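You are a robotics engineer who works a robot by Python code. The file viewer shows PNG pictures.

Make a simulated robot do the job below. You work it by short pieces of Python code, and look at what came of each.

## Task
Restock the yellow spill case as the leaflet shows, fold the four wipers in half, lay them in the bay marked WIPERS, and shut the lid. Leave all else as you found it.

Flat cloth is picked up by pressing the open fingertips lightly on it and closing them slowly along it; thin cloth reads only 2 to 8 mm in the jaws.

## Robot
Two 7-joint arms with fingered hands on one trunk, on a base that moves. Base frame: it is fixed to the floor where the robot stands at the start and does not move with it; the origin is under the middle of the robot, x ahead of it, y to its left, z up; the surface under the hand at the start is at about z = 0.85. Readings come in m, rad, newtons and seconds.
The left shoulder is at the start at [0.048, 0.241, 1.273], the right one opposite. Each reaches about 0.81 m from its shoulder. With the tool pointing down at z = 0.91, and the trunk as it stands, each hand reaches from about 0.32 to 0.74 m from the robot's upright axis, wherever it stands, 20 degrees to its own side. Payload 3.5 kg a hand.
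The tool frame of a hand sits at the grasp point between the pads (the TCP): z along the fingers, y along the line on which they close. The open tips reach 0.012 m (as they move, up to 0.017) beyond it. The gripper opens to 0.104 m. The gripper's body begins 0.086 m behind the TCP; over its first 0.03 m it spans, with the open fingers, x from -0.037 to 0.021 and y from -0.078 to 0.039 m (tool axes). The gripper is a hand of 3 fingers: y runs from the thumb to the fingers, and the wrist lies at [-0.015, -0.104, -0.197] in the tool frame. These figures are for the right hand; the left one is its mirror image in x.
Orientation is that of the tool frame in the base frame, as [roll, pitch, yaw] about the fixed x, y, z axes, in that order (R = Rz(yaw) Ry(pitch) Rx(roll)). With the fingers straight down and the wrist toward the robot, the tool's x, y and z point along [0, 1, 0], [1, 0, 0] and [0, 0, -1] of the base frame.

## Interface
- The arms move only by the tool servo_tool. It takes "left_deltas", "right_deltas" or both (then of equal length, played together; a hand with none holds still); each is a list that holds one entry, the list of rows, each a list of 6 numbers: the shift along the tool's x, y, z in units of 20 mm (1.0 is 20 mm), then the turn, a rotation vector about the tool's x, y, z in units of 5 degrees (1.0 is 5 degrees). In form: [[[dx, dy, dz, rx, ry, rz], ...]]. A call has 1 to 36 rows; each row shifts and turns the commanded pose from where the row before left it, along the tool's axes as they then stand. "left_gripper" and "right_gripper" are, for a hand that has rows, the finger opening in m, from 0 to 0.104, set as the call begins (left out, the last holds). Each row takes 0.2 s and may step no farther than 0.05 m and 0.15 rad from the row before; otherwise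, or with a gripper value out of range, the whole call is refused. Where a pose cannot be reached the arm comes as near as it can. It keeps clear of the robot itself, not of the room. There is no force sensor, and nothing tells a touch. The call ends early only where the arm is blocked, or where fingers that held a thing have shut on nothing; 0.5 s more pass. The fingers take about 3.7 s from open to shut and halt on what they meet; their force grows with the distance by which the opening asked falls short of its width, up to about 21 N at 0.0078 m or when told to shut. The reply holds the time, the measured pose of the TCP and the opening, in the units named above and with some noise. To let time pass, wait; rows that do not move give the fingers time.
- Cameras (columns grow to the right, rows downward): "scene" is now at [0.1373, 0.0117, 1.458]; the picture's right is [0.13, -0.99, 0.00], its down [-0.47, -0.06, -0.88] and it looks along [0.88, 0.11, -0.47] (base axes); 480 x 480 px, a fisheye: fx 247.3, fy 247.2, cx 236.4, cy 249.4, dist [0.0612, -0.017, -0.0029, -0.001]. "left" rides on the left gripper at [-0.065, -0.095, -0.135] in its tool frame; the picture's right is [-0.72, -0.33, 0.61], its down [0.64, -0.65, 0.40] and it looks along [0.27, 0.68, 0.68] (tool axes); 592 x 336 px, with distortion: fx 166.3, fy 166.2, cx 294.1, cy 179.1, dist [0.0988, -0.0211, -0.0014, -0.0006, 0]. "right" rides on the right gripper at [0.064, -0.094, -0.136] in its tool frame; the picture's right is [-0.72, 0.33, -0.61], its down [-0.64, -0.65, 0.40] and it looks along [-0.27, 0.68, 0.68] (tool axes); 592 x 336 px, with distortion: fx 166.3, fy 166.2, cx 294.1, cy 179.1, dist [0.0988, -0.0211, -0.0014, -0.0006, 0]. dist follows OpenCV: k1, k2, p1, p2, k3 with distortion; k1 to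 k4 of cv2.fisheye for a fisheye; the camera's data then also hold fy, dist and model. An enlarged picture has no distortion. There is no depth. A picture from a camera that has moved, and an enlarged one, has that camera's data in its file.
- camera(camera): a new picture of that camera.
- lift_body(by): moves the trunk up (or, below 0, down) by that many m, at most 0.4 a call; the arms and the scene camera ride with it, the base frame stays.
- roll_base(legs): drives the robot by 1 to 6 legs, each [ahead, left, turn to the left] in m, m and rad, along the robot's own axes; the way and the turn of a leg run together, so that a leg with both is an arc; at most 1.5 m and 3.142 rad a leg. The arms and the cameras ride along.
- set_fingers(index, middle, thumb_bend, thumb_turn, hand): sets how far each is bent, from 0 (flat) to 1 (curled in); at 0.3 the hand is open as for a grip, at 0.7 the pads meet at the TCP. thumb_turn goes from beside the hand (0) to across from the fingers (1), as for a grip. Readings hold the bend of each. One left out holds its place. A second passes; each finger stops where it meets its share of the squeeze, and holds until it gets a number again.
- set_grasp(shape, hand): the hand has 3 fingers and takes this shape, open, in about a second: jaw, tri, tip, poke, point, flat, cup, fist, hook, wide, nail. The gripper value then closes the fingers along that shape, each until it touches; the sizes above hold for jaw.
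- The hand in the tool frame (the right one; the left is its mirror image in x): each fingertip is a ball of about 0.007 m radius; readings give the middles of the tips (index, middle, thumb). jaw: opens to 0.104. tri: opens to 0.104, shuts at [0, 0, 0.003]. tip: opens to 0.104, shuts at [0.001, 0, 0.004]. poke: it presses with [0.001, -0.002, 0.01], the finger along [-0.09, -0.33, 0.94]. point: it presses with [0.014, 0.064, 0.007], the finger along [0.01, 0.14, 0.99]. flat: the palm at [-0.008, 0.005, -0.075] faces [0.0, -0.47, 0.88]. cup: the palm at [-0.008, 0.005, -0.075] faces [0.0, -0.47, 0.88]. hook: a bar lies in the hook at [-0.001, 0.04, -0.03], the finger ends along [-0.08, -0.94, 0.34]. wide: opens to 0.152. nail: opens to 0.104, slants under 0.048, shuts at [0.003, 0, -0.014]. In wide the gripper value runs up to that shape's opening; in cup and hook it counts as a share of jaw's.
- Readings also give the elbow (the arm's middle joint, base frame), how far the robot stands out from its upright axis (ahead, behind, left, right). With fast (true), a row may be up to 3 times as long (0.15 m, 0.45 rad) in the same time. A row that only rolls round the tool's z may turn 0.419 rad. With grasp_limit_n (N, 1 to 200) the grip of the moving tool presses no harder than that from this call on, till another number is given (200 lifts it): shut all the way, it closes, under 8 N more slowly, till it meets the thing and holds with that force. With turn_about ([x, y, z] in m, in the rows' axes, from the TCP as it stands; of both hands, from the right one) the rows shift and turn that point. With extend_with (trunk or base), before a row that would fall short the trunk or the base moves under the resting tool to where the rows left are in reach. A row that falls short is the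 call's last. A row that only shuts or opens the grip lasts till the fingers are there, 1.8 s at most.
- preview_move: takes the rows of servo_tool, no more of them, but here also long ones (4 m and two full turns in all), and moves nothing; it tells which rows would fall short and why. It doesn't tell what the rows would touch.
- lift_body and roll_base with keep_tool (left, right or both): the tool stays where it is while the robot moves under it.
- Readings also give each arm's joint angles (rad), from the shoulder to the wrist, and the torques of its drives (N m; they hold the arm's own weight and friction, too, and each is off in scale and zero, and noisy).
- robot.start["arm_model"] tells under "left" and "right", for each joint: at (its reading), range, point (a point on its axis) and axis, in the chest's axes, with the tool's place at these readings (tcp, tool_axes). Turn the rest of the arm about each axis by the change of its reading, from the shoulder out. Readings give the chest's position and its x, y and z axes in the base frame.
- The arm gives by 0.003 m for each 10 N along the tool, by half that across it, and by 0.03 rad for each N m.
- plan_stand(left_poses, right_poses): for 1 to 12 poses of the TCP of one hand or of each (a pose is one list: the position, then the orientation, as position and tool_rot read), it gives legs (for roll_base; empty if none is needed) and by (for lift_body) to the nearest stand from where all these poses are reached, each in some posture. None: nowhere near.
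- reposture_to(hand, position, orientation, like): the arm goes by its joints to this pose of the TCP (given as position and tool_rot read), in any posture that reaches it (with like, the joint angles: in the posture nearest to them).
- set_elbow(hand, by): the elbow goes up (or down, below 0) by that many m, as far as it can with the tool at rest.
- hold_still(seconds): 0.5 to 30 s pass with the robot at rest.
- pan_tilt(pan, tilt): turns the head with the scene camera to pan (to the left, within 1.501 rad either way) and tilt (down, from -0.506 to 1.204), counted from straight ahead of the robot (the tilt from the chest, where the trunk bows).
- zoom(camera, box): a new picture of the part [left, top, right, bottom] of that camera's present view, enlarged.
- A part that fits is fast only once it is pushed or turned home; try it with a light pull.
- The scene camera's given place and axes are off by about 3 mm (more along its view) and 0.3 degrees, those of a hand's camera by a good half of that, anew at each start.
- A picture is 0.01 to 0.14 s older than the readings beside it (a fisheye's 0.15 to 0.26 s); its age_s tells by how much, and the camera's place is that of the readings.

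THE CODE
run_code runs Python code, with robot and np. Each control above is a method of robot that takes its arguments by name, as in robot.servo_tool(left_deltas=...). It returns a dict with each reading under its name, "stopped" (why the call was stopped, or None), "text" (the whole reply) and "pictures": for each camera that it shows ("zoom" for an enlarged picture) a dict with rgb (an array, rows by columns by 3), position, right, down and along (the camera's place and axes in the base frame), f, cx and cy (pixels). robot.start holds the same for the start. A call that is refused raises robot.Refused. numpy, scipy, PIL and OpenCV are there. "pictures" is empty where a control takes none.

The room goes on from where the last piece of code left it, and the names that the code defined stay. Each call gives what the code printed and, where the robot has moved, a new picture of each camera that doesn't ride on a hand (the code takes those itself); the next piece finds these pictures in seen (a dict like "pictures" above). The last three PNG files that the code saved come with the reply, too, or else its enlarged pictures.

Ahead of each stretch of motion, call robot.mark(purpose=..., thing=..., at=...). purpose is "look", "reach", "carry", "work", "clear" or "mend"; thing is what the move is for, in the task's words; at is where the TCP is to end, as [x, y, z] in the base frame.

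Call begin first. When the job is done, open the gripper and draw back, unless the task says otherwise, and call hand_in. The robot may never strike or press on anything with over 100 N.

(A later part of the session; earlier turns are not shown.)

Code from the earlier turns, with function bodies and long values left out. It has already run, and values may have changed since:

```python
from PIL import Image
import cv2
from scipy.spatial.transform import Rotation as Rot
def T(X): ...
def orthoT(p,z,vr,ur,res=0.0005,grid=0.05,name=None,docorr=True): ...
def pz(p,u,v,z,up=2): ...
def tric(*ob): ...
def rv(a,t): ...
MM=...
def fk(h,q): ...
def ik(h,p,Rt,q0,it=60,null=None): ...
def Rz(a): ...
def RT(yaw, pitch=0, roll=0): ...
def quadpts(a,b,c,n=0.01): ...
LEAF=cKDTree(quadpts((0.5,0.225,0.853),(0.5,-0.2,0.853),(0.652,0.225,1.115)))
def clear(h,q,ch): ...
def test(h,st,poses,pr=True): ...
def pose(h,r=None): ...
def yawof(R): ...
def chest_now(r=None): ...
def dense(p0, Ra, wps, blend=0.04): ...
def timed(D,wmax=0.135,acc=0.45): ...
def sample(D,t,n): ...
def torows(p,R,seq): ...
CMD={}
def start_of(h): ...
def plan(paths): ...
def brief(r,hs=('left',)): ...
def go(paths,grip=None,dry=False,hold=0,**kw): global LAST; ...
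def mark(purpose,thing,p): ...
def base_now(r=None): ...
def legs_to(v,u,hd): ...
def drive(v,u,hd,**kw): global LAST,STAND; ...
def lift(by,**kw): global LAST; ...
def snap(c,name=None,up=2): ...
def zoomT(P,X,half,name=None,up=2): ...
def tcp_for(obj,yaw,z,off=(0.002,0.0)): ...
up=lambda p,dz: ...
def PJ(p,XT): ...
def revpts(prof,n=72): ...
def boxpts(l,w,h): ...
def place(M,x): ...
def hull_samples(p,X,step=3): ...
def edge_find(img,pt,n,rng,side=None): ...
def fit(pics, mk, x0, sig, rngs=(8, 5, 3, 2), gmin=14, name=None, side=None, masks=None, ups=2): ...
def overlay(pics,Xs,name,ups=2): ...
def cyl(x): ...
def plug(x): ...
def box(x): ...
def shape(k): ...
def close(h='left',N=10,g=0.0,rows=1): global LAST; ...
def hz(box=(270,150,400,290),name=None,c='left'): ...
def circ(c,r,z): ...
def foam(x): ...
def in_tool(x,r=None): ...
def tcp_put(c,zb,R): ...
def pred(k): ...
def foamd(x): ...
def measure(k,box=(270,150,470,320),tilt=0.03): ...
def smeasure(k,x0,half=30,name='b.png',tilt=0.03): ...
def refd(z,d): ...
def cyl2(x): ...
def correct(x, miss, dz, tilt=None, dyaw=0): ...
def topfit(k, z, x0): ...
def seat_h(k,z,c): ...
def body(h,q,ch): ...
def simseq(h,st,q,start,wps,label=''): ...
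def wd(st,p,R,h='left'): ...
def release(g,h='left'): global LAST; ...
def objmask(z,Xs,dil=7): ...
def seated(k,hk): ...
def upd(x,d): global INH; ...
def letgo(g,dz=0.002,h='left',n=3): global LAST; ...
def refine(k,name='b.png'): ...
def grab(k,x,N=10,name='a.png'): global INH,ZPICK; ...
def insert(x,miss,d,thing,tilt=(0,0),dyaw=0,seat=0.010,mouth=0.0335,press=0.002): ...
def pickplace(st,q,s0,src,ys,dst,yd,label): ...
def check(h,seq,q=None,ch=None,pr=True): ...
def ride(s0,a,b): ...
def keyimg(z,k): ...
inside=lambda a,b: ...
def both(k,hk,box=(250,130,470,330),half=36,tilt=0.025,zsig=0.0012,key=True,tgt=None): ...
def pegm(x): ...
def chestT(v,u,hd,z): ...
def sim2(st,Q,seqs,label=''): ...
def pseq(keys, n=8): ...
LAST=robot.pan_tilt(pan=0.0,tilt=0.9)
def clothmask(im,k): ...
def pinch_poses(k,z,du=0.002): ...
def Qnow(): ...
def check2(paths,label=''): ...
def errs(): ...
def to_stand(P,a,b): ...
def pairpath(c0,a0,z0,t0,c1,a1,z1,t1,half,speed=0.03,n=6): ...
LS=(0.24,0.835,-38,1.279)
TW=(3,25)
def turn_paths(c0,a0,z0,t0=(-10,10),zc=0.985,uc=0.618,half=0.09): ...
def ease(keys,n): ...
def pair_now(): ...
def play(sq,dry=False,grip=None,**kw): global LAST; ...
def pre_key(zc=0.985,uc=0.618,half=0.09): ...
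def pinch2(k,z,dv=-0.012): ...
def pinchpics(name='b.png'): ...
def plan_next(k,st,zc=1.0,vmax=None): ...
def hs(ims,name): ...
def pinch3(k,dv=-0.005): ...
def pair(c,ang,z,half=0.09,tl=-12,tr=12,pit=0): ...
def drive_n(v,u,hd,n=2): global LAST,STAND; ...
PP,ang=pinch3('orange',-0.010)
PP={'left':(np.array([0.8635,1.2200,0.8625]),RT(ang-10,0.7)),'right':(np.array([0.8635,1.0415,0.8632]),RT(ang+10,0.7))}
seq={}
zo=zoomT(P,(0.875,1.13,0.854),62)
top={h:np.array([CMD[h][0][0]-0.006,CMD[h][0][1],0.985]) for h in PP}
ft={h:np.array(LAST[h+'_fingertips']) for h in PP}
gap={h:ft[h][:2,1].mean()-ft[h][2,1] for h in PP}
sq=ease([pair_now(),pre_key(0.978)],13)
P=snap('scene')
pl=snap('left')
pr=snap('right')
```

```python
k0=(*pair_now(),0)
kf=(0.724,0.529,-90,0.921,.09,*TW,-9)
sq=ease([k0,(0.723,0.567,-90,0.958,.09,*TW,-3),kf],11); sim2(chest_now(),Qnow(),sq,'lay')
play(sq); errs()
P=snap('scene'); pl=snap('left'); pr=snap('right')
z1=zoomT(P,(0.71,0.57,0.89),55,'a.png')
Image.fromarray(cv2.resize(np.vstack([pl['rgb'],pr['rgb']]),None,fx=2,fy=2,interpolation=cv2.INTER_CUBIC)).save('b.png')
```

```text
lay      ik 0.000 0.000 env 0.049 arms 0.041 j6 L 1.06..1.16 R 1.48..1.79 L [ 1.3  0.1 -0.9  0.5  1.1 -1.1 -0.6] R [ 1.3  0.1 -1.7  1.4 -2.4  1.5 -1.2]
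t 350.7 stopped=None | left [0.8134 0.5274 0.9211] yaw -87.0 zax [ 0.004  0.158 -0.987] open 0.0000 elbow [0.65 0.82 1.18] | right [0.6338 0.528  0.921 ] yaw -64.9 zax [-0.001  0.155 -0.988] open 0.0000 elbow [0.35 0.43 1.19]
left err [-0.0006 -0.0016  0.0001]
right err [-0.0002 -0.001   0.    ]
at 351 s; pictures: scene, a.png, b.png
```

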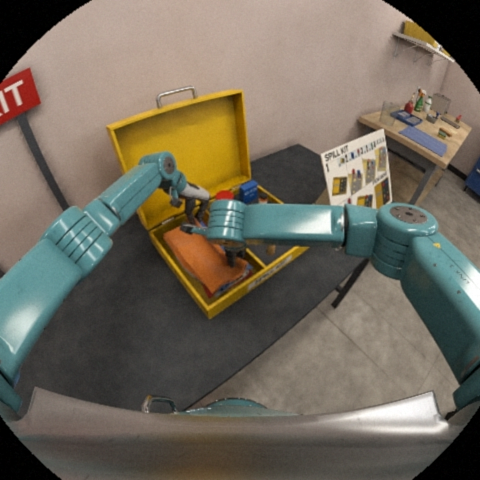

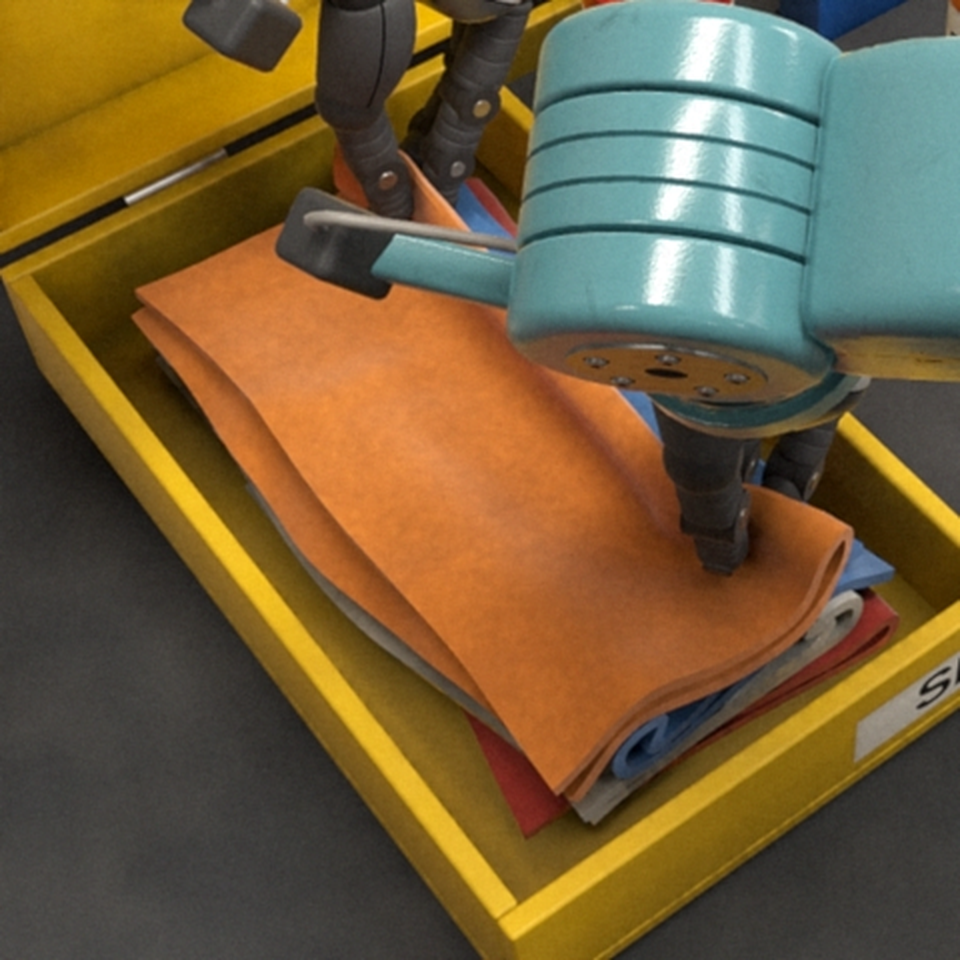

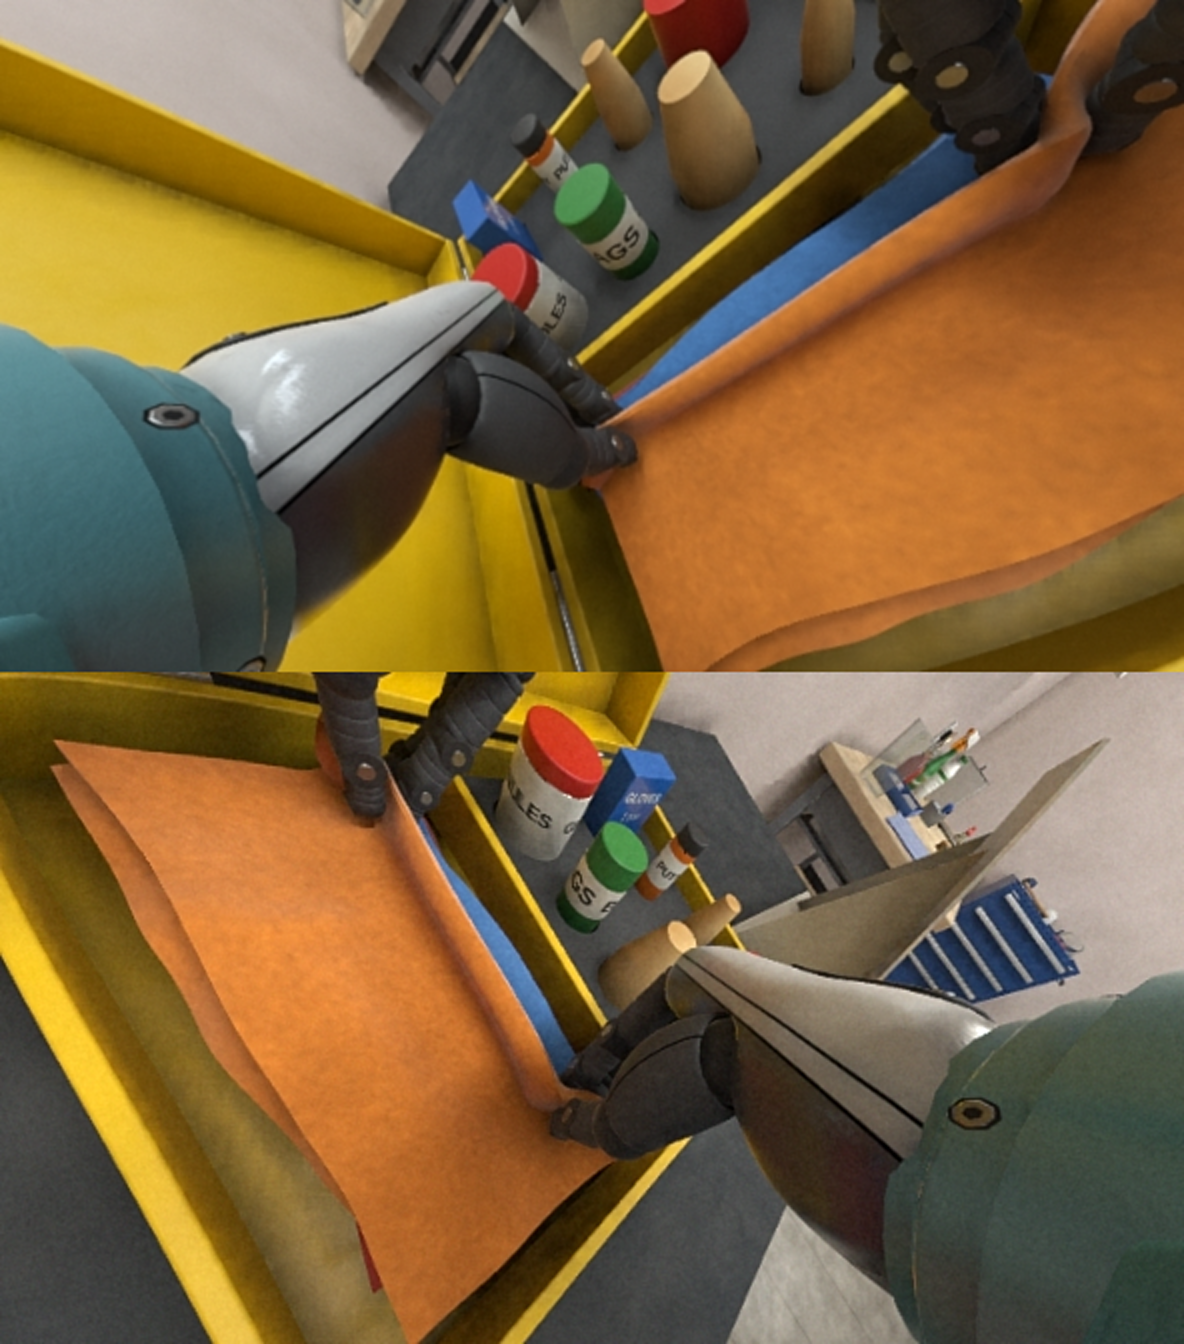

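```python
PH1=snap('scene'); zh1=zoomT(PH1,(0.99,0.46,1.23),30,'a.png'); zl1=zoomT(PH1,(0.94,0.47,1.08),90,'b.png')
print(robot.start['arm_model']['right'])
```

```text
{'at': [1.61251, 0.91263, -1.11509, 2.18166, -1.96332, 1.70379, -1.99788], 'range': [[-1.15192, 2.96706], [-0.40143, 2.56563], [-2.56563, 2.56563], [0.03491, 2.51327], [-2.86234, 2.86234], [-2.00713, 2.00713], [-3.00197, 3.00197]], 'point': [[0.02, -0.1735, 0.0], [0.02, -0.2405, 0.0], [0.0753, -0.3121, 0.0023], [0.2242, -0.4633, 0.0212], [0.2692, -0.3924, 0.0625], [0.31, -0.2213, 0.1325], [0.3466, -0.2213, 0.0914]], 'axis': [[0.0, -1.0, 0.0], [0.0417, 0.0, -0.9991], [0.6112, -0.7911, 0.0255], [-0.3853, -0.2692, 0.8826], [0.2158, 0.9037, 0.3698], [-0.6816, 0.4106, -0.6056], [0.6644, 0.0006, -0.7474]], 'slides': [False, False, False, False, False, False, False], 'tcp': [0.43, -0.2062, -0.0557], 'tool_axes': [[-0.0033, 1.0, -0.0022], [0.9967, 0.0034, 0.0808], [0.0808, -0.0019, -0.9967]]}
at 356 s; pictures: a.png, b.png
```

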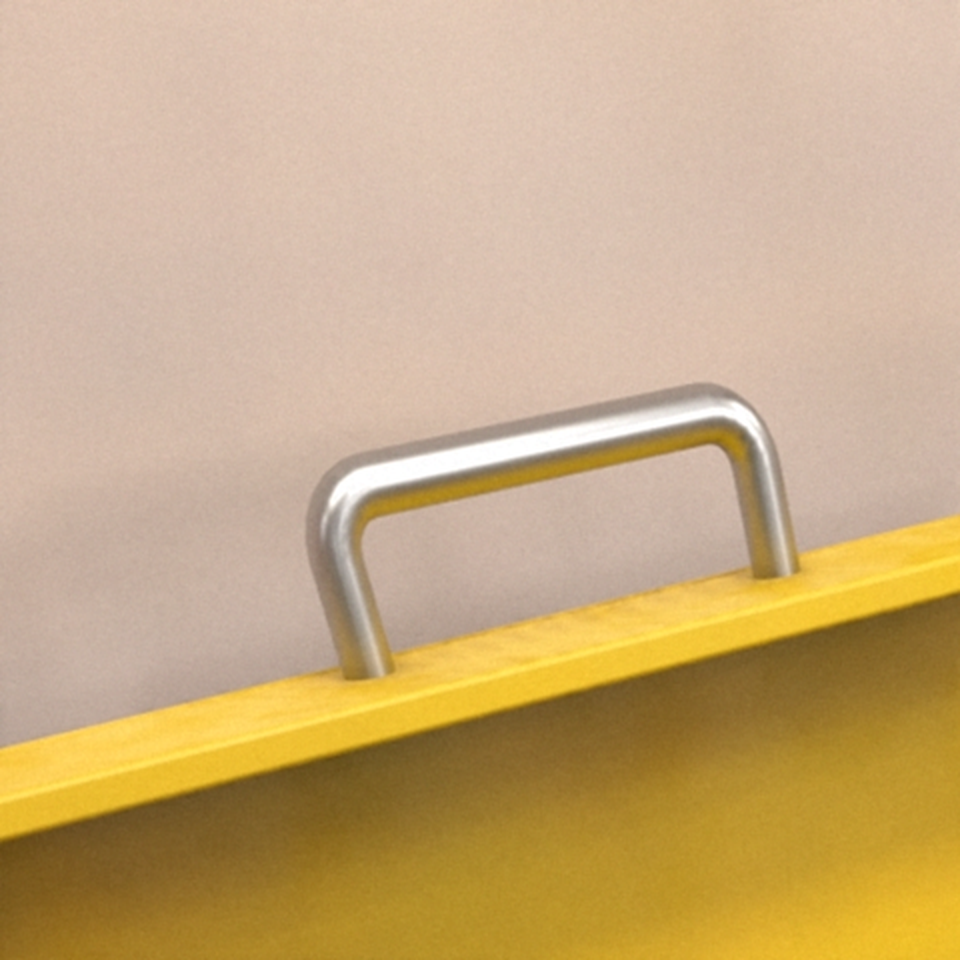

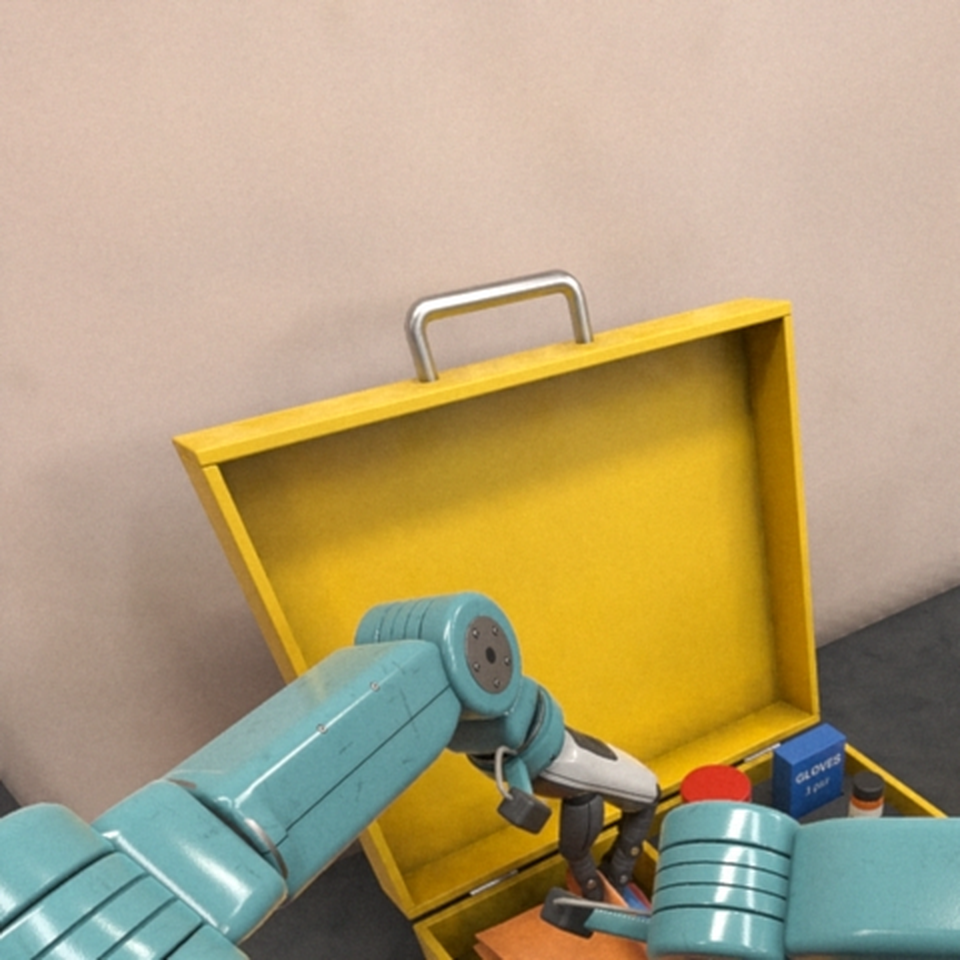

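```python
def rayT(p,u,v):
    a=pz(p,u,v,1.0); b=pz(p,u,v,0.5); return a,(b-a)/np.linalg.norm(b-a)
def pu(p,u,v,U0):
    a,d=rayT(p,u,v); return a+d*(U0-a[1])/d[1]
for nm,px,U0 in [('TL front',(200,453),0.661),('TL back',(174,440),0.661),('TR front',(790,303),0.256),('TR back',(752,298),0.256),('BL front',(410,918),0.661),('BR front',(819,722),0.256)]: print(nm,pu(zl1,*px,U0))
print('bar mid',pu(zh1,545,452,0.4585))
# legs: symmetric about u=.4585
for hw in (0.05,0.055,0.06): print(hw,pu(zh1,369,674,0.4585+hw),pu(zh1,776,573,0.4585-hw),pu(zh1,335,497,0.4585+hw),pu(zh1,742,408,0.4585-hw))
```

```text
TL front [0.922  0.661  1.2255]
TL back [0.9821 0.661  1.2139]
TR front [0.937  0.256  1.2207]
TR back [0.9798 0.256  1.2148]
BL front [0.8784 0.661  0.9168]
BR front [0.8833 0.256  0.91  ]
bar mid [0.9704 0.4585 1.2504]
0.05 [0.981  0.5085 1.2126] [0.9592 0.4085 1.22  ] [0.976  0.5085 1.2489] [0.9657 0.4085 1.252 ]
0.055 [0.9681 0.5135 1.2169] [0.9681 0.4035 1.217 ] [0.9632 0.5135 1.2524] [0.9747 0.4035 1.2495]
0.06 [0.9552 0.5185 1.2212] [0.977  0.3985 1.2141] [0.9504 0.5185 1.256 ] [0.9837 0.3985 1.247 ]
at 356 s; pictures: none, as the robot has not moved
```

```python
HG=np.array([0.883,0.905]); BR,BN=0.3546,0.033; TH0=99.
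def bar(th,U0=0.4585):
    t=np.radians(th); er=np.array([-np.cos(t),np.sin(t)]); en=np.array([np.sin(t),np.cos(t)]); x=HG+BR*er+BN*en
    return np.array([x[0],U0,x[1]])
def gp(th,pit,dep=0.011,lean=0,U0=0.4585):
    R=RT(0,pit)@rv(np.array([0,1.,0]),np.radians(lean)); return bar(th,U0)+dep*R[:,2],R
def arcseq(p0,p1,n=24,lean=0):
    return [gp(th,p1+(p0-p1)*th/TH0,lean=lean) for th in np.linspace(TH0,0,n)]
print(bar(99),bar(0))
def evalarc(h,st,p0,p1,lean=0,q0=None):
    ch=chestT(*st); q=np.array(q0 if q0 is not None else Qnow()[h]); o_=[]
    sq=arcseq(p0,p1,14,lean)
    # lead in
    p,R=sq[0]; lead=[(p-d*R[:,2]-[0.6*d,0,0],R) for d in (0.15,0.1,0.05)]
    for i,(p,R) in enumerate(lead+sq):
        q,e=ik(h,ch[1].T@(p-ch[0]),ch[1].T@R,q,it=40 if i==0 else 20)
        if i>=3:
            rng=MM[h]['rng']; mg=np.minimum(q-rng[:,0],rng[:,1]-q); B,Pj=body(h,q,ch)
            loc=(B[7:,:3]-ch[0])@ch[1]
            dtor=(np.hypot(np.maximum(np.abs(loc[:,0]+0.02)-0.03,0),np.maximum(np.abs(loc[:,1])-0.08,0))-0.1-B[7:,3]).min()
            o_.append((e,mg.min(),abs(q[5]),q[3],(LEAF.query(B[:,:3])[0]-B[:,3]).min(),dtor))
    o_=np.array(o_); return o_[:,0].max(),o_[:,1].min(),o_[:,2].min(),o_[:,2].max(),o_[:,3].min(),o_[:,3].max(),o_[:,4].min(),o_[:,5].min()
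res=[]
for st in [(v,u,hd,z) for v in (0.16,0.2,0.24) for (u,hd) in ((0.835,-10),(0.835,5),(0.76,-15),(0.76,0),(0.68,-20),(0.68,-5)) for z in (1.279,1.4)]:
    r=evalarc('right',st,45,22); res.append((st,r))
for st,r in res:
    if r[0]<0.003: print(st,np.round(r,2))
```

```text
[0.9711 0.4585 1.2501] [0.5284 0.4585 0.938 ]
at 356 s; pictures: none, as the robot has not moved
```

```python
for st,r in res[::3]: print(st,np.round(r,3))
def shoulder(h,st):
    ch=chestT(*st); return ch[0]+ch[1]@np.array([0.02,0.2405 if h=='left' else -0.2405,0])
for pit in (30,45,60,75):
    p,R=gp(99,pit); w=p+R@[-0.015,-0.104,-0.197]; print(pit,w,[round(np.linalg.norm(w-shoulder('right',st)),3) for st in [(0.24,0.76,0,1.279),(0.24,0.76,15,1.279),(0.24,0.7,0,1.279),(0.24,0.835,20,1.279)]])
for pit in (0,10,22,35):
    p,R=gp(0,pit); w=p+R@[-0.015,-0.104,-0.197]; print(pit,w,[round(np.linalg.norm(w-shoulder('right',st)),3) for st in [(0.24,0.76,0,1.279),(0.24,0.76,15,1.279),(0.24,0.7,0,1.279),(0.24,0.835,20,1.279)]])
```

```text
(0.16, 0.835, -10, 1.279) [0.306 0.02  0.259 0.736 0.146 2.342 0.214 0.176]
(0.16, 0.835, 5, 1.4) [0.48  0.02  0.174 1.029 0.198 2.399 0.221 0.141]
(0.16, 0.76, 0, 1.279) [0.348 0.02  0.27  1.206 0.708 2.493 0.164 0.113]
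(0.16, 0.68, -20, 1.4) [0.467 0.02  0.086 1.245 0.211 2.12  0.183 0.096]
(0.2, 0.835, -10, 1.279) [0.315 0.02  0.233 0.815 0.383 2.466 0.214 0.141]
(0.2, 0.835, 5, 1.4) [0.55  0.02  0.202 1.24  0.916 2.493 0.218 0.097]
(0.2, 0.76, 0, 1.279) [0.449 0.02  0.457 1.44  1.102 2.493 0.099 0.12 ]
(0.2, 0.68, -20, 1.4) [0.368 0.02  0.093 1.412 0.211 2.265 0.166 0.068]
(0.24, 0.835, -10, 1.279) [0.243 0.02  0.263 0.774 0.956 2.493 0.119 0.171]
(0.24, 0.835, 5, 1.4) [0.013 0.02  0.145 0.71  1.222 2.425 0.204 0.139]
(0.24, 0.76, 0, 1.279) [0.313 0.02  0.582 1.077 1.375 2.493 0.04  0.167]
(0.24, 0.68, -20, 1.4) [1.018 0.02  0.095 1.217 0.055 2.316 0.189 0.054]
30 [0.788  0.4435 1.3592] [np.float64(0.513), np.float64(0.458), np.float64(0.507), np.float64(0.466)]
45 [0.766  0.4435 1.3081] [np.float64(0.485), np.float64(0.43), np.float64(0.48), np.float64(0.44)]
60 [0.758  0.4435 1.253 ] [np.float64(0.477), np.float64(0.422), np.float64(0.471), np.float64(0.432)]
75 [0.7645 0.4435 1.1978] [np.float64(0.489), np.float64(0.435), np.float64(0.484), np.float64(0.444)]
0 [0.4244 0.4435 1.124 ] [np.float64(0.219), np.float64(0.197), np.float64(0.206), np.float64(0.245)]
10 [0.3937 0.4435 1.1031] [np.float64(0.218), np.float64(0.204), np.float64(0.205), np.float64(0.253)]
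22 [0.3623 0.4435 1.0715] [np.float64(0.232), np.float64(0.228), np.float64(0.22), np.float64(0.275)]
35 [0.3365 0.4435 1.0307] [np.float64(0.263), np.float64(0.265), np.float64(0.252), np.float64(0.308)]
at 356 s; pictures: none, as the robot has not moved
```

```python
import itertools,time
t0=time.time(); res=[]
for (v,u,hd),z,(p0,p1) in itertools.product([(0.24,0.835,0),(0.24,0.835,-12),(0.24,0.78,-8),(0.2,0.78,0),(0.2,0.72,-8),(0.24,0.72,-15),(0.24,0.66,-20),(0.2,0.64,-5),(0.22,0.58,-10)],(1.279,1.36,1.44),[(10,20),(22,22)]):
    st=(v,u,hd,z); r=evalarc('right',st,p0,p1); res.append((st,p0,p1,r))
print(time.time()-t0)
for st,p0,p1,r in sorted(res,key=lambda x:(round(x[3][0],3),-x[3][1]))[:24]: print(st,p0,p1,np.round(r,2))
```

```text
3.0037646293640137
(0.22, 0.58, -10, 1.279) 22 22 [ 0.05  0.02  0.8   1.83  0.32  2.49  0.16 -0.01]
(0.22, 0.58, -10, 1.279) 10 20 [ 0.07  0.02  1.04  1.8   0.33  2.49  0.16 -0.01]
(0.22, 0.58, -10, 1.36) 22 22 [ 0.1   0.02  0.66  1.72  0.37  2.4   0.2  -0.  ]
(0.24, 0.835, 0, 1.279) 10 20 [0.11 0.02 0.48 1.16 0.34 2.49 0.15 0.15]
(0.24, 0.835, 0, 1.279) 22 22 [0.12 0.02 0.43 1.02 0.88 2.49 0.14 0.15]
(0.2, 0.64, -5, 1.279) 10 20 [0.13 0.02 1.01 1.74 0.25 2.49 0.16 0.02]
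(0.22, 0.58, -10, 1.44) 10 20 [0.14 0.02 0.76 1.56 0.25 2.2  0.2  0.01]
(0.2, 0.64, -5, 1.36) 10 20 [0.14 0.02 0.87 1.64 0.25 2.48 0.17 0.03]
(0.22, 0.58, -10, 1.44) 22 22 [0.15 0.02 0.52 1.61 0.31 2.2  0.2  0.01]
(0.2, 0.64, -5, 1.44) 10 20 [0.17 0.02 0.74 1.53 0.33 2.28 0.19 0.04]
(0.24, 0.66, -20, 1.36) 10 20 [0.2  0.02 0.86 1.52 0.25 2.42 0.17 0.03]
(0.24, 0.66, -20, 1.44) 10 20 [0.21 0.02 0.69 1.42 0.39 2.23 0.19 0.03]
(0.24, 0.66, -20, 1.36) 22 22 [0.22 0.02 0.6  1.57 0.25 2.45 0.16 0.02]
(0.24, 0.835, 0, 1.36) 10 20 [0.26 0.02 0.38 0.97 0.2  2.48 0.11 0.17]
(0.24, 0.835, 0, 1.36) 22 22 [0.27 0.02 0.33 0.83 0.85 2.48 0.11 0.17]
(0.24, 0.835, -12, 1.279) 10 20 [0.32 0.02 0.7  1.04 0.23 2.49 0.21 0.12]
(0.2, 0.72, -8, 1.279) 10 20 [0.32 0.02 1.   1.35 0.3  2.49 0.16 0.07]
(0.24, 0.72, -15, 1.279) 10 20 [0.33 0.02 1.   1.35 0.25 2.49 0.15 0.05]
(0.2, 0.72, -8, 1.279) 22 22 [0.35 0.02 0.74 1.4  0.31 2.49 0.15 0.07]
(0.24, 0.78, -8, 1.44) 22 22 [0.35 0.02 0.24 0.94 0.22 2.37 0.22 0.09]
(0.24, 0.835, -12, 1.36) 10 20 [0.36 0.02 0.7  0.88 0.07 2.35 0.21 0.13]
(0.24, 0.72, -15, 1.36) 10 20 [0.37 0.02 0.86 1.2  0.25 2.49 0.22 0.03]
(0.2, 0.72, -8, 1.36) 10 20 [0.38 0.02 0.83 1.23 0.38 2.46 0.21 0.05]
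(0.2, 0.72, -8, 1.36) 22 22 [0.41 0.02 0.59 1.25 0.37 2.49 0.22 0.04]
at 356 s; pictures: none, as the robot has not moved
```

```python
def ik2(h,p,Rt,q0,it=40,gain=0.25):
    m=MM[h]; q=np.array(q0,float); lo,hi=m['rng'][:,0],m['rng'][:,1]
    for k in range(it):
        x,R,P,A=fk(h,q); e=np.concatenate([p-x,0.3*Rot.from_matrix(Rt@R.T).as_rotvec()])
        J=np.concatenate([np.cross(A,x-P).T,0.3*A.T]); Jp=J.T@np.linalg.inv(J@J.T+2e-5*np.eye(6)); dq=Jp@e
        if k<it-6:
            g=np.exp(-(q-lo)/0.25)-np.exp(-(hi-q)/0.25); g[3]=0
            dq+=(np.eye(7)-Jp@J)@g*gain
        n=np.abs(dq).max()
        if n>0.2: dq*=0.2/n
        q=np.clip(q+dq,lo+.02,hi-.02)
    x,R,P,A=fk(h,q); return q,np.linalg.norm(p-x)+0.3*Rot.from_matrix(Rt@R.T).magnitude()
def evalarc2(h,st,p0,p1,lean=0,q0=None,pr=False):
    ch=chestT(*st); q=np.array(q0 if q0 is not None else Qnow()[h]); o_=[]
    sq=arcseq(p0,p1,14,lean)
    p,R=sq[0]; lead=[(p-[0.25,0,0.1],R),(p-[0.12,0,0.0],R)]
    for i,(p,R) in enumerate(lead+sq):
        q,e=ik2(h,ch[1].T@(p-ch[0]),ch[1].T@R,q,it=40 if i==0 else 18)
        if i>=2:
            rng=MM[h]['rng']; mg=np.minimum(q-rng[:,0],rng[:,1]-q); B,Pj=body(h,q,ch)
            loc=(B[7:,:3]-ch[0])@ch[1]
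            dtor=(np.hypot(np.maximum(np.abs(loc[:,0]+0.02)-0.03,0),np.maximum(np.abs(loc[:,1])-0.08,0))-0.1-B[7:,3]).min()
            o_.append((e,mg.min(),abs(q[5]),q[3],(LEAF.query(B[:,:3])[0]-B[:,3]).min(),dtor))
            if pr: print(i-2,round(e,3),q.round(2),'elb',Pj[3].round(2))
    o_=np.array(o_); return o_[:,0].max(),o_[:,1].min(),o_[:,2].min(),o_[:,2].max(),o_[:,3].min(),o_[:,3].max(),o_[:,4].min(),o_[:,5].min()
t0=time.time(); res=[]
for (v,u,hd),z,(p0,p1) in itertools.product([(0.24,0.835,0),(0.2,0.835,0),(0.2,0.78,0),(0.17,0.75,5),(0.17,0.7,0),(0.2,0.72,-8),(0.2,0.64,-5),(0.16,0.62,0),(0.2,0.55,-5),(0.2,0.5,0)],(1.279,1.36,1.44),[(15,20),(28,25)]):
    st=(v,u,hd,z); r=evalarc2('right',st,p0,p1); res.append((st,p0,p1,r))
print(time.time()-t0)
for st,p0,p1,r in sorted(res,key=lambda x:(round(x[3][0],3),-x[3][1]))[:20]: print(st,p0,p1,np.round(r,2))
```

```text
4.921466588973999
(0.2, 0.5, 0, 1.279) 28 25 [ 0.    0.05  0.73  1.93  0.36  2.46  0.15 -0.02]
(0.2, 0.55, -5, 1.279) 28 25 [ 0.02  0.02  0.66  1.9   0.25  2.49  0.16 -0.01]
(0.2, 0.5, 0, 1.36) 28 25 [ 0.03  0.02  0.58  1.86  0.25  2.31  0.17 -0.01]
(0.2, 0.5, 0, 1.44) 15 20 [0.06 0.02 0.67 1.65 0.36 2.12 0.21 0.01]
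(0.2, 0.55, -5, 1.36) 28 25 [ 0.08  0.02  0.51  1.8   0.24  2.36  0.19 -0.  ]
(0.16, 0.62, 0, 1.279) 28 25 [0.09 0.02 0.61 1.8  0.25 2.49 0.18 0.03]
(0.2, 0.55, -5, 1.44) 15 20 [0.11 0.02 0.64 1.58 0.35 2.16 0.2  0.02]
(0.24, 0.835, 0, 1.279) 15 20 [0.11 0.02 0.48 1.09 0.63 2.49 0.14 0.15]
(0.24, 0.835, 0, 1.279) 28 25 [0.12 0.02 0.36 0.93 1.03 2.49 0.14 0.14]
(0.2, 0.78, 0, 1.44) 28 25 [0.13 0.02 0.16 0.88 0.4  2.3  0.21 0.11]
(0.16, 0.62, 0, 1.36) 28 25 [0.13 0.02 0.45 1.71 0.24 2.41 0.19 0.04]
(0.16, 0.62, 0, 1.44) 15 20 [0.14 0.02 0.6  1.5  0.31 2.2  0.18 0.06]
(0.2, 0.64, -5, 1.279) 28 25 [0.15 0.02 0.65 1.86 0.55 2.49 0.15 0.  ]
(0.2, 0.835, 0, 1.279) 28 25 [0.15 0.02 0.47 0.89 0.6  2.49 0.15 0.17]
(0.2, 0.64, -5, 1.36) 28 25 [0.17 0.02 0.48 1.76 0.38 2.49 0.18 0.01]
(0.16, 0.62, 0, 1.44) 28 25 [0.17 0.02 0.29 1.61 0.26 2.21 0.18 0.05]
(0.24, 0.835, 0, 1.36) 15 20 [0.26 0.02 0.38 0.9  0.61 2.48 0.11 0.17]
(0.24, 0.835, 0, 1.36) 28 25 [0.28 0.02 0.26 0.77 0.98 2.48 0.11 0.17]
(0.2, 0.835, 0, 1.36) 28 25 [0.3  0.02 0.34 0.74 0.46 2.41 0.1  0.19]
(0.2, 0.78, 0, 1.44) 15 20 [0.37 0.02 0.33 0.95 0.33 2.34 0.22 0.1 ]
at 356 s; pictures: none, as the robot has not moved
```

```python
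for st,p0,p1 in [((0.2,0.7,0,1.279),25,22),((0.24,0.835,0,1.279),25,22),((0.2,0.5,0,1.279),28,25)]:
    print(st); evalarc2('right',st,p0,p1,pr=True)
```

```text
(0.2, 0.7, 0, 1.279)
0 0.0 [ 1.84  0.4  -1.63  0.77 -1.96  0.73 -2.56] elb [0.53 0.37 1.33]
1 0.0 [ 1.92  0.59 -1.69  1.17 -2.09  0.83 -2.31] elb [0.51 0.32 1.35]
2 0.0 [ 1.96  0.73 -1.69  1.46 -2.17  0.93 -2.17] elb [0.48 0.28 1.35]
3 0.0 [ 1.98  0.85 -1.68  1.71 -2.22  1.03 -2.07] elb [0.46 0.25 1.35]
4 0.0 [ 1.98  0.96 -1.66  1.93 -2.27  1.12 -1.98] elb [0.44 0.23 1.34]
5 0.0 [ 1.96  1.05 -1.65  2.13 -2.31  1.19 -1.9 ] elb [0.41 0.21 1.33]
6 0.0 [ 1.92  1.14 -1.64  2.31 -2.37  1.26 -1.82] elb [0.39 0.2  1.32]
7 0.0 [ 1.85  1.21 -1.64  2.48 -2.46  1.31 -1.74] elb [0.38 0.19 1.3 ]
8 0.088 [ 1.75  1.29 -1.66  2.49 -2.6   1.35 -1.67] elb [0.36 0.18 1.29]
9 0.176 [ 1.61  1.37 -1.72  2.49 -2.8   1.37 -1.61] elb [0.33 0.17 1.27]
10 0.245 [ 1.44  1.41 -1.82  2.49 -2.84  1.4  -1.51] elb [0.32 0.17 1.26]
11 0.339 [ 1.33  1.37 -1.96  2.49 -2.84  1.51 -1.39] elb [0.32 0.17 1.24]
12 0.399 [ 1.31  1.27 -2.16  2.49 -2.84  1.63 -1.28] elb [0.35 0.18 1.22]
13 0.413 [ 1.41  1.07 -2.45  2.49 -2.84  1.71 -1.1 ] elb [0.4  0.2  1.22]
(0.24, 0.835, 0, 1.279)
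0 0.0 [ 1.85  0.74 -1.59  0.96 -1.82  0.7  -2.8 ] elb [0.52 0.41 1.32]
1 0.0 [ 1.93  0.92 -1.66  1.28 -1.92  0.76 -2.6 ] elb [0.49 0.37 1.33]
2 0.0 [ 1.97  1.07 -1.66  1.54 -2.    0.83 -2.49] elb [0.45 0.34 1.33]
3 0.0 [ 1.98  1.21 -1.63  1.76 -2.05  0.9  -2.41] elb [0.41 0.32 1.32]
4 0.0 [ 1.96  1.35 -1.59  1.96 -2.08  0.96 -2.36] elb [0.38 0.31 1.31]
5 0.0 [ 1.91  1.48 -1.55  2.14 -2.11  0.98 -2.32] elb [0.34 0.3  1.29]
6 0.0 [ 1.84  1.63 -1.52  2.3  -2.15  0.97 -2.28] elb [0.3  0.29 1.28]
7 0.0 [ 1.76  1.77 -1.52  2.44 -2.22  0.91 -2.24] elb [0.26 0.29 1.28]
8 0.042 [ 1.68  1.91 -1.59  2.49 -2.35  0.81 -2.18] elb [0.21 0.3  1.27]
9 0.099 [ 1.69  2.05 -1.77  2.49 -2.54  0.72 -2.15] elb [0.17 0.31 1.27]
10 0.116 [ 1.85  2.19 -2.09  2.49 -2.66  0.66 -2.26] elb [0.14 0.33 1.23]
11 0.085 [ 2.01  2.34 -2.36  2.49 -2.73  0.61 -2.45] elb [0.11 0.36 1.19]
12 0.019 [ 2.11  2.47 -2.55  2.49 -2.77  0.53 -2.62] elb [0.1  0.39 1.16]
13 0.104 [ 2.16  2.55 -2.55  2.41 -2.8   0.43 -2.74] elb [0.09 0.41 1.14]
(0.2, 0.5, 0, 1.279)
0 0.0 [ 1.84 -0.15 -1.77  0.36 -2.01  0.73 -2.33] elb [0.54 0.33 1.33]
1 0.0 [ 1.96  0.1  -1.83  0.97 -2.19  0.91 -1.94] elb [0.54 0.26 1.36]
2 0.0 [ 2.02  0.22 -1.82  1.3  -2.26  1.05 -1.78] elb [0.53 0.22 1.38]
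3 0.0 [ 2.06  0.3  -1.82  1.55 -2.3   1.18 -1.65] elb [0.52 0.2  1.39]
4 0.0 [ 2.1   0.35 -1.82  1.77 -2.32  1.29 -1.53] elb [0.51 0.18 1.4 ]
5 0.0 [ 2.12  0.38 -1.84  1.96 -2.33  1.38 -1.4 ] elb [0.51 0.17 1.4 ]
6 0.0 [ 2.15  0.37 -1.88  2.12 -2.34  1.47 -1.25] elb [0.51 0.18 1.41]
7 0.0 [ 2.17  0.32 -1.95  2.26 -2.35  1.54 -1.08] elb [0.51 0.19 1.42]
8 0.0 [ 2.18  0.23 -2.03  2.37 -2.37  1.61 -0.89] elb [0.51 0.21 1.42]
9 0.0 [ 2.17  0.1  -2.13  2.44 -2.39  1.67 -0.68] elb [0.52 0.25 1.42]
10 0.0 [ 2.11 -0.05 -2.23  2.46 -2.42  1.73 -0.49] elb [0.52 0.3  1.4 ]
11 0.0 [ 1.98 -0.16 -2.33  2.43 -2.47  1.82 -0.36] elb [0.53 0.33 1.35]
12 0.0 [ 1.81 -0.22 -2.42  2.36 -2.56  1.89 -0.32] elb [0.54 0.34 1.3 ]
13 0.0 [ 1.63 -0.22 -2.51  2.25 -2.68  1.93 -0.34] elb [0.54 0.34 1.25]
at 356 s; pictures: none, as the robot has not moved
```

```python
t0=time.time(); res=[]
for v,u,hd,z,(p0,p1,ln) in itertools.product((0.16,0.2,0.24),(0.52,0.6,0.7,0.8),(0,15),(1.4,1.5,1.57),[(20,20,0),(35,20,0)]):
    st=(v,u,hd,z); r=evalarc2('right',st,p0,p1,ln); res.append((st,p0,p1,r))
print(time.time()-t0)
for st,p0,p1,r in sorted(res,key=lambda x:(round(x[3][0],3),-x[3][1]))[:26]: print(st,p0,p1,np.round(r,2))
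```

```text
10.689188718795776
(0.16, 0.8, 15, 1.5) 35 20 [0.02 0.02 0.05 0.77 0.54 2.12 0.21 0.11]
(0.2, 0.8, 15, 1.5) 35 20 [0.02 0.02 0.01 0.8  0.99 2.22 0.21 0.11]
(0.2, 0.8, 0, 1.5) 35 20 [0.03 0.02 0.09 0.79 0.24 2.08 0.21 0.12]
(0.24, 0.8, 0, 1.5) 35 20 [0.03 0.02 0.04 0.82 0.83 2.19 0.21 0.11]
(0.24, 0.8, 0, 1.57) 35 20 [0.03 0.02 0.01 0.65 0.45 1.98 0.21 0.11]
(0.2, 0.52, 15, 1.4) 20 20 [ 0.04  0.02  0.82  1.93  0.97  2.45  0.17 -0.01]
(0.2, 0.52, 15, 1.4) 35 20 [ 0.04  0.02  0.82  1.97  1.19  2.45  0.17 -0.01]
(0.16, 0.52, 15, 1.4) 20 20 [0.04 0.02 0.68 1.79 0.45 2.35 0.19 0.03]
(0.16, 0.52, 15, 1.4) 35 20 [0.04 0.02 0.65 1.83 0.86 2.35 0.19 0.03]
(0.2, 0.8, 15, 1.57) 20 20 [0.04 0.02 0.08 0.74 0.57 2.04 0.21 0.1 ]
(0.2, 0.52, 0, 1.4) 35 20 [0.05 0.02 0.52 1.76 0.5  2.26 0.19 0.01]
(0.2, 0.8, 0, 1.57) 35 20 [0.06 0.02 0.02 0.62 0.24 1.86 0.21 0.11]
(0.24, 0.8, 15, 1.57) 20 20 [0.06 0.02 0.02 0.78 1.01 2.13 0.21 0.1 ]
(0.16, 0.8, 0, 1.5) 35 20 [0.06 0.02 0.1  0.75 0.18 1.96 0.21 0.12]
(0.24, 0.52, 0, 1.4) 20 20 [ 0.06  0.02  0.75  1.86  0.7   2.36  0.17 -0.03]
(0.24, 0.52, 0, 1.4) 35 20 [ 0.06  0.02  0.73  1.89  0.99  2.36  0.17 -0.03]
(0.24, 0.52, 15, 1.4) 20 20 [ 0.06  0.02  0.93  1.99  1.27  2.49  0.15 -0.05]
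(0.24, 0.52, 15, 1.4) 35 20 [ 0.08  0.02  0.97  1.99  1.43  2.49  0.15 -0.05]
(0.16, 0.52, 15, 1.5) 35 20 [0.08 0.02 0.44 1.7  0.41 2.08 0.21 0.03]
(0.2, 0.52, 15, 1.5) 20 20 [ 0.08  0.02  0.64  1.77  0.76  2.2   0.22 -0.01]
(0.2, 0.52, 15, 1.5) 35 20 [ 0.08  0.02  0.72  1.83  0.95  2.18  0.21 -0.01]
(0.24, 0.52, 15, 1.5) 20 20 [ 0.08  0.02  0.79  1.9   1.12  2.29  0.2  -0.04]
(0.24, 0.52, 15, 1.5) 35 20 [ 0.08  0.02  0.89  1.96  1.24  2.27  0.2  -0.04]
(0.16, 0.52, 0, 1.4) 20 20 [0.09 0.02 0.63 1.59 0.29 2.15 0.21 0.05]
(0.24, 0.8, 15, 1.5) 35 20 [0.09 0.02 0.02 0.82 1.28 2.31 0.21 0.11]
(0.16, 0.8, 0, 1.57) 35 20 [0.09 0.02 0.01 0.59 0.23 1.74 0.21 0.11]
at 356 s; pictures: none, as the robot has not moved
```

```python
def evalarc3(h,st,sched,lean=0,yaw=0,pr=False,ths=None,q0=None):
    ch=chestT(*st); q=np.array(Qnow()[h] if q0 is None else q0); o_=[]
    ths=np.linspace(TH0,0,12) if ths is None else ths
    sq=[]
    for th in ths:
        R=RT(0,np.interp(th,sched[0],sched[1]))@rv(np.array([0,1.,0]),np.radians(lean))@Rz(np.radians(yaw)); sq.append((bar(th)+0.011*R[:,2],R))
    p,R=sq[0]; lead=[(p-[0.25,0,0.1],R),(p-[0.12,0,0.0],R)] if q0 is None else [sq[0],sq[0]]
    for i,(p,R) in enumerate(lead+sq):
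        q,e=ik2(h,ch[1].T@(p-ch[0]),ch[1].T@R,q,it=36 if i==0 else 16)
        if i>=2:
            rng=MM[h]['rng']; mg=np.minimum(q-rng[:,0],rng[:,1]-q); B,Pj=body(h,q,ch)
            loc=(B[7:,:3]-ch[0])@ch[1]
            dtor=(np.hypot(np.maximum(np.abs(loc[:,0]+0.02)-0.03,0),np.maximum(np.abs(loc[:,1])-0.08,0))-0.1-B[7:,3]).min()
            o_.append((e,mg.min(),abs(q[5]),q[3],(LEAF.query(B[:,:3])[0]-B[:,3]).min(),dtor))
            if pr: print(round(ths[i-2]),round(e,3),q.round(2),'elb',Pj[3].round(2))
            if e>0.03 and not pr: break
    o_=np.array(o_); return (o_[:,0].max(),o_[:,1].min(),o_[:,2].min(),o_[:,2].max(),o_[:,3].min(),o_[:,3].max(),o_[:,4].min(),o_[:,5].min()),q
t0=time.time(); res=[]
S1=([0,20,40,99],[20,6,0,28]); S2=([0,99],[20,28])
for v,u,hd,z,sc,ln in itertools.product((0.2,0.24),(0.55,0.65,0.75,0.835,0.9),(-15,0,15),(1.279,1.38),(S1,S2),(-18,0,18)):
    st=(v,u,hd,z); r,_=evalarc3('right',st,sc,ln); res.append(('R',st,sc is S1,ln,r))
for v,u,hd,z,sc,ln in itertools.product((0.2,0.24),(0.5,0.6,0.7),(-25,-40,-55),(1.279,1.38),(S1,S2),(-18,0,18)):
    st=(v,u,hd,z); r,_=evalarc3('left',st,sc,ln); res.append(('L',st,sc is S1,ln,r))
print(time.time()-t0)
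for x in sorted(res,key=lambda x:(round(x[4][0],3),-min(x[4][1],x[4][7]+0.12)))[:22]: print(*x[:4],np.round(x[4],2))
```

```text
18.260642766952515
R (0.2, 0.9, 15, 1.279) False 18 [0.   0.16 0.37 0.77 0.51 2.18 0.19 0.24]
L (0.24, 0.7, -25, 1.38) True -18 [0.   0.22 0.89 1.79 0.64 1.81 0.21 0.03]
L (0.2, 0.6, -25, 1.38) True -18 [0.   0.2  0.92 1.81 0.95 2.15 0.21 0.02]
L (0.2, 0.7, -40, 1.38) False -18 [ 0.    0.21  1.04  1.8   1.    2.    0.21 -0.02]
L (0.2, 0.6, -25, 1.38) False -18 [ 0.    0.2   0.92  1.81  0.95  2.16  0.21 -0.02]
L (0.24, 0.7, -25, 1.38) False -18 [ 0.    0.12  0.89  1.88  0.64  1.82  0.21 -0.03]
L (0.2, 0.7, -55, 1.38) False -18 [ 0.    0.22  1.23  1.78  1.43  2.25  0.21 -0.03]
L (0.2, 0.7, -40, 1.38) False 0 [ 0.    0.15  1.15  1.85  0.65  1.78  0.21 -0.03]
L (0.2, 0.6, -40, 1.38) False -18 [ 0.    0.14  1.15  1.84  1.4   2.37  0.21 -0.03]
L (0.24, 0.6, -25, 1.38) True -18 [ 0.    0.08  1.09  1.93  1.22  2.2   0.21 -0.01]
L (0.2, 0.7, -55, 1.38) False 0 [ 0.    0.19  1.34  1.79  1.24  2.04  0.21 -0.05]
L (0.2, 0.7, -55, 1.279) False -18 [ 0.    0.14  1.41  1.86  1.49  2.38  0.21 -0.05]
L (0.24, 0.7, -40, 1.38) False -18 [ 0.    0.21  1.19  1.8   1.24  2.05  0.21 -0.05]
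L (0.2, 0.5, -25, 1.38) False 0 [ 0.    0.11  1.21  1.89  1.17  2.34  0.21 -0.05]
L (0.2, 0.7, -55, 1.38) False 18 [ 0.    0.07  1.38  1.9   0.89  1.78  0.18 -0.05]
L (0.2, 0.6, -25, 1.38) False 0 [ 0.    0.08  1.06  1.93  0.66  1.98  0.21 -0.05]
L (0.24, 0.7, -55, 1.38) True -18 [ 0.    0.07  1.33  1.94  1.61  2.28  0.21 -0.05]
L (0.24, 0.7, -55, 1.38) False -18 [ 0.    0.24  1.33  1.75  1.61  2.28  0.21 -0.06]
L (0.24, 0.7, -40, 1.38) False 0 [ 0.    0.09  1.32  1.86  0.97  1.82  0.21 -0.06]
L (0.24, 0.6, -25, 1.38) False -18 [ 0.    0.16  1.09  1.84  1.22  2.22  0.21 -0.06]
L (0.2, 0.5, -25, 1.38) True -18 [ 0.    0.06  0.99  1.8   1.28  2.45  0.21 -0.02]
L (0.24, 0.7, -40, 1.279) False -18 [ 0.    0.08  1.37  1.93  1.31  2.16  0.21 -0.06]
at 356 s; pictures: none, as the robot has not moved
```

```python
t0=time.time(); res=[]
for v,u,hd,z,p0,ln in itertools.product((0.2,0.22,0.24),(0.86,0.9,0.94),(8,18,28),(1.279,),(22,30),(0,8,15)):
    st=(v,u,hd,z); r,_=evalarc3('right',st,([0,99],[20,p0]),ln); res.append((st,p0,ln,r))
print(time.time()-t0)
for ln in (0,8,15):
    for x in sorted([x for x in res if x[2]==ln],key=lambda x:(round(x[3][0],3),-min(x[3][1],x[3][2]-0.2,x[3][4]-0.4)))[:5]: print(*x[:3],np.round(x[3],2))
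```

```text
4.650593996047974
(0.24, 0.9, 8, 1.279) 30 0 [0.   0.04 0.14 0.85 1.1  2.46 0.21 0.2 ]
(0.22, 0.9, 8, 1.279) 30 0 [0.02 0.02 0.2  0.84 0.95 2.43 0.21 0.2 ]
(0.2, 0.86, 8, 1.279) 30 0 [0.02 0.02 0.39 0.9  0.91 2.49 0.2  0.18]
(0.22, 0.9, 28, 1.279) 22 0 [0.03 0.02 0.2  0.43 1.16 1.87 0.26 0.2 ]
(0.24, 0.9, 8, 1.279) 22 0 [0.03 0.02 0.14 0.98 0.93 2.46 0.21 0.2 ]
(0.2, 0.94, 18, 1.279) 30 8 [0.   0.08 0.3  0.62 0.66 2.15 0.2  0.23]
(0.22, 0.94, 18, 1.279) 30 8 [0.   0.02 0.32 0.54 0.86 2.17 0.2  0.22]
(0.24, 0.94, 8, 1.279) 30 8 [0.   0.13 0.22 0.54 0.79 2.22 0.2  0.24]
(0.2, 0.9, 18, 1.279) 30 8 [0.   0.04 0.11 0.48 0.91 2.3  0.2  0.23]
(0.24, 0.86, 8, 1.279) 30 8 [0.01 0.02 0.09 0.79 1.14 2.49 0.2  0.18]
(0.24, 0.94, 8, 1.279) 30 15 [0.   0.16 0.41 0.71 0.6  2.13 0.19 0.24]
(0.2, 0.9, 18, 1.279) 30 15 [0.   0.08 0.32 0.62 0.76 2.21 0.19 0.23]
(0.22, 0.94, 18, 1.279) 30 15 [0.   0.07 0.5  0.92 0.69 2.08 0.19 0.22]
(0.24, 0.9, 8, 1.279) 30 15 [0.   0.14 0.25 0.54 0.87 2.28 0.19 0.23]
(0.22, 0.9, 18, 1.279) 30 15 [0.   0.03 0.34 0.55 0.94 2.23 0.19 0.22]
at 356 s; pictures: none, as the robot has not moved
```

```python
SC=([0,99],[22,26])
for u in (0.70,0.76):
    r,q=evalarc3('right',(0.235,u,0,1.279),SC,ths=np.linspace(99,58,6),pr=True); print(np.round(r,2))
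    for v2 in (0.03,0.0):
        r2,_=evalarc3('right',(v2,u,0,1.279),SC,ths=np.linspace(58,0,7),q0=q,pr=(v2==0.03)); print(u,v2,np.round(r2,2))
```

```text
99 0.0 [ 1.86  0.57 -1.64  1.12 -2.14  0.8  -2.32] elb [0.55 0.32 1.33]
91 0.0 [ 1.92  0.72 -1.65  1.43 -2.21  0.92 -2.18] elb [0.52 0.28 1.34]
83 0.0 [ 1.96  0.84 -1.65  1.69 -2.25  1.03 -2.07] elb [0.49 0.25 1.34]
74 0.0 [ 1.97  0.96 -1.63  1.93 -2.27  1.13 -1.99] elb [0.47 0.23 1.34]
66 0.0 [ 1.97  1.06 -1.62  2.15 -2.3   1.21 -1.91] elb [0.45 0.21 1.33]
58 0.0 [ 1.95  1.15 -1.61  2.35 -2.34  1.29 -1.83] elb [0.42 0.2  1.32]
[0.   0.17 0.8  1.29 1.12 2.35 0.21 0.17]
58 0.0 [ 1.87  0.7  -1.69  1.41 -2.24  0.87 -2.14] elb [0.32 0.29 1.33]
48 0.0 [ 1.84  0.84 -1.7   1.7  -2.38  0.95 -1.97] elb [0.3  0.25 1.32]
39 0.0 [ 1.77  0.95 -1.71  1.92 -2.52  1.02 -1.84] elb [0.28 0.23 1.3 ]
29 0.0 [ 1.65  1.02 -1.71  2.08 -2.69  1.06 -1.72] elb [0.26 0.22 1.27]
19 0.016 [ 1.47  1.06 -1.7   2.15 -2.84  1.09 -1.63] elb [0.25 0.21 1.24]
10 0.108 [ 1.27  1.06 -1.67  2.16 -2.84  1.1  -1.56] elb [0.24 0.21 1.21]
0 0.188 [ 1.13  1.02 -1.68  2.1  -2.84  1.09 -1.47] elb [0.24 0.22 1.18]
0.7 0.03 [0.19 0.02 0.87 1.1  1.41 2.16 0.21 0.2 ]
0.7 0.0 [0.08 0.02 0.8  1.03 1.22 2.03 0.21 0.23]
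99 0.0 [ 1.84  0.66 -1.6   1.08 -2.05  0.75 -2.5 ] elb [0.53 0.36 1.33]
91 0.0 [ 1.9   0.83 -1.62  1.4  -2.13  0.85 -2.34] elb [0.5  0.32 1.33]
83 0.0 [ 1.94  0.97 -1.62  1.66 -2.18  0.95 -2.23] elb [0.47 0.29 1.33]
74 0.0 [ 1.95  1.1  -1.6   1.9  -2.21  1.03 -2.16] elb [0.44 0.26 1.32]
66 0.0 [ 1.93  1.22 -1.58  2.11 -2.24  1.1  -2.09] elb [0.41 0.25 1.31]
58 0.0 [ 1.9   1.35 -1.56  2.31 -2.28  1.15 -2.02] elb [0.37 0.23 1.3 ]
[0.   0.21 0.75 1.15 1.08 2.31 0.22 0.21]
58 0.0 [ 1.86  0.81 -1.67  1.37 -2.15  0.79 -2.31] elb [0.3  0.32 1.32]
48 0.0 [ 1.82  0.97 -1.68  1.67 -2.31  0.86 -2.13] elb [0.27 0.29 1.31]
39 0.0 [ 1.73  1.09 -1.67  1.89 -2.46  0.9  -1.99] elb [0.24 0.26 1.29]
29 0.0 [ 1.59  1.18 -1.64  2.04 -2.64  0.91 -1.87] elb [0.22 0.25 1.27]
19 0.0 [ 1.35  1.23 -1.56  2.11 -2.84  0.91 -1.76] elb [0.2  0.25 1.24]
10 0.088 [ 1.    1.21 -1.36  2.12 -2.84  0.9  -1.72] elb [0.19 0.25 1.2 ]
0 0.162 [ 0.69  1.14 -1.16  2.05 -2.84  0.87 -1.7 ] elb [0.17 0.26 1.16]
0.76 0.03 [0.16 0.02 0.79 0.91 1.37 2.12 0.21 0.23]
0.76 0.0 [0.06 0.02 0.72 0.87 1.18 2.   0.21 0.27]
at 356 s; pictures: none, as the robot has not moved
```

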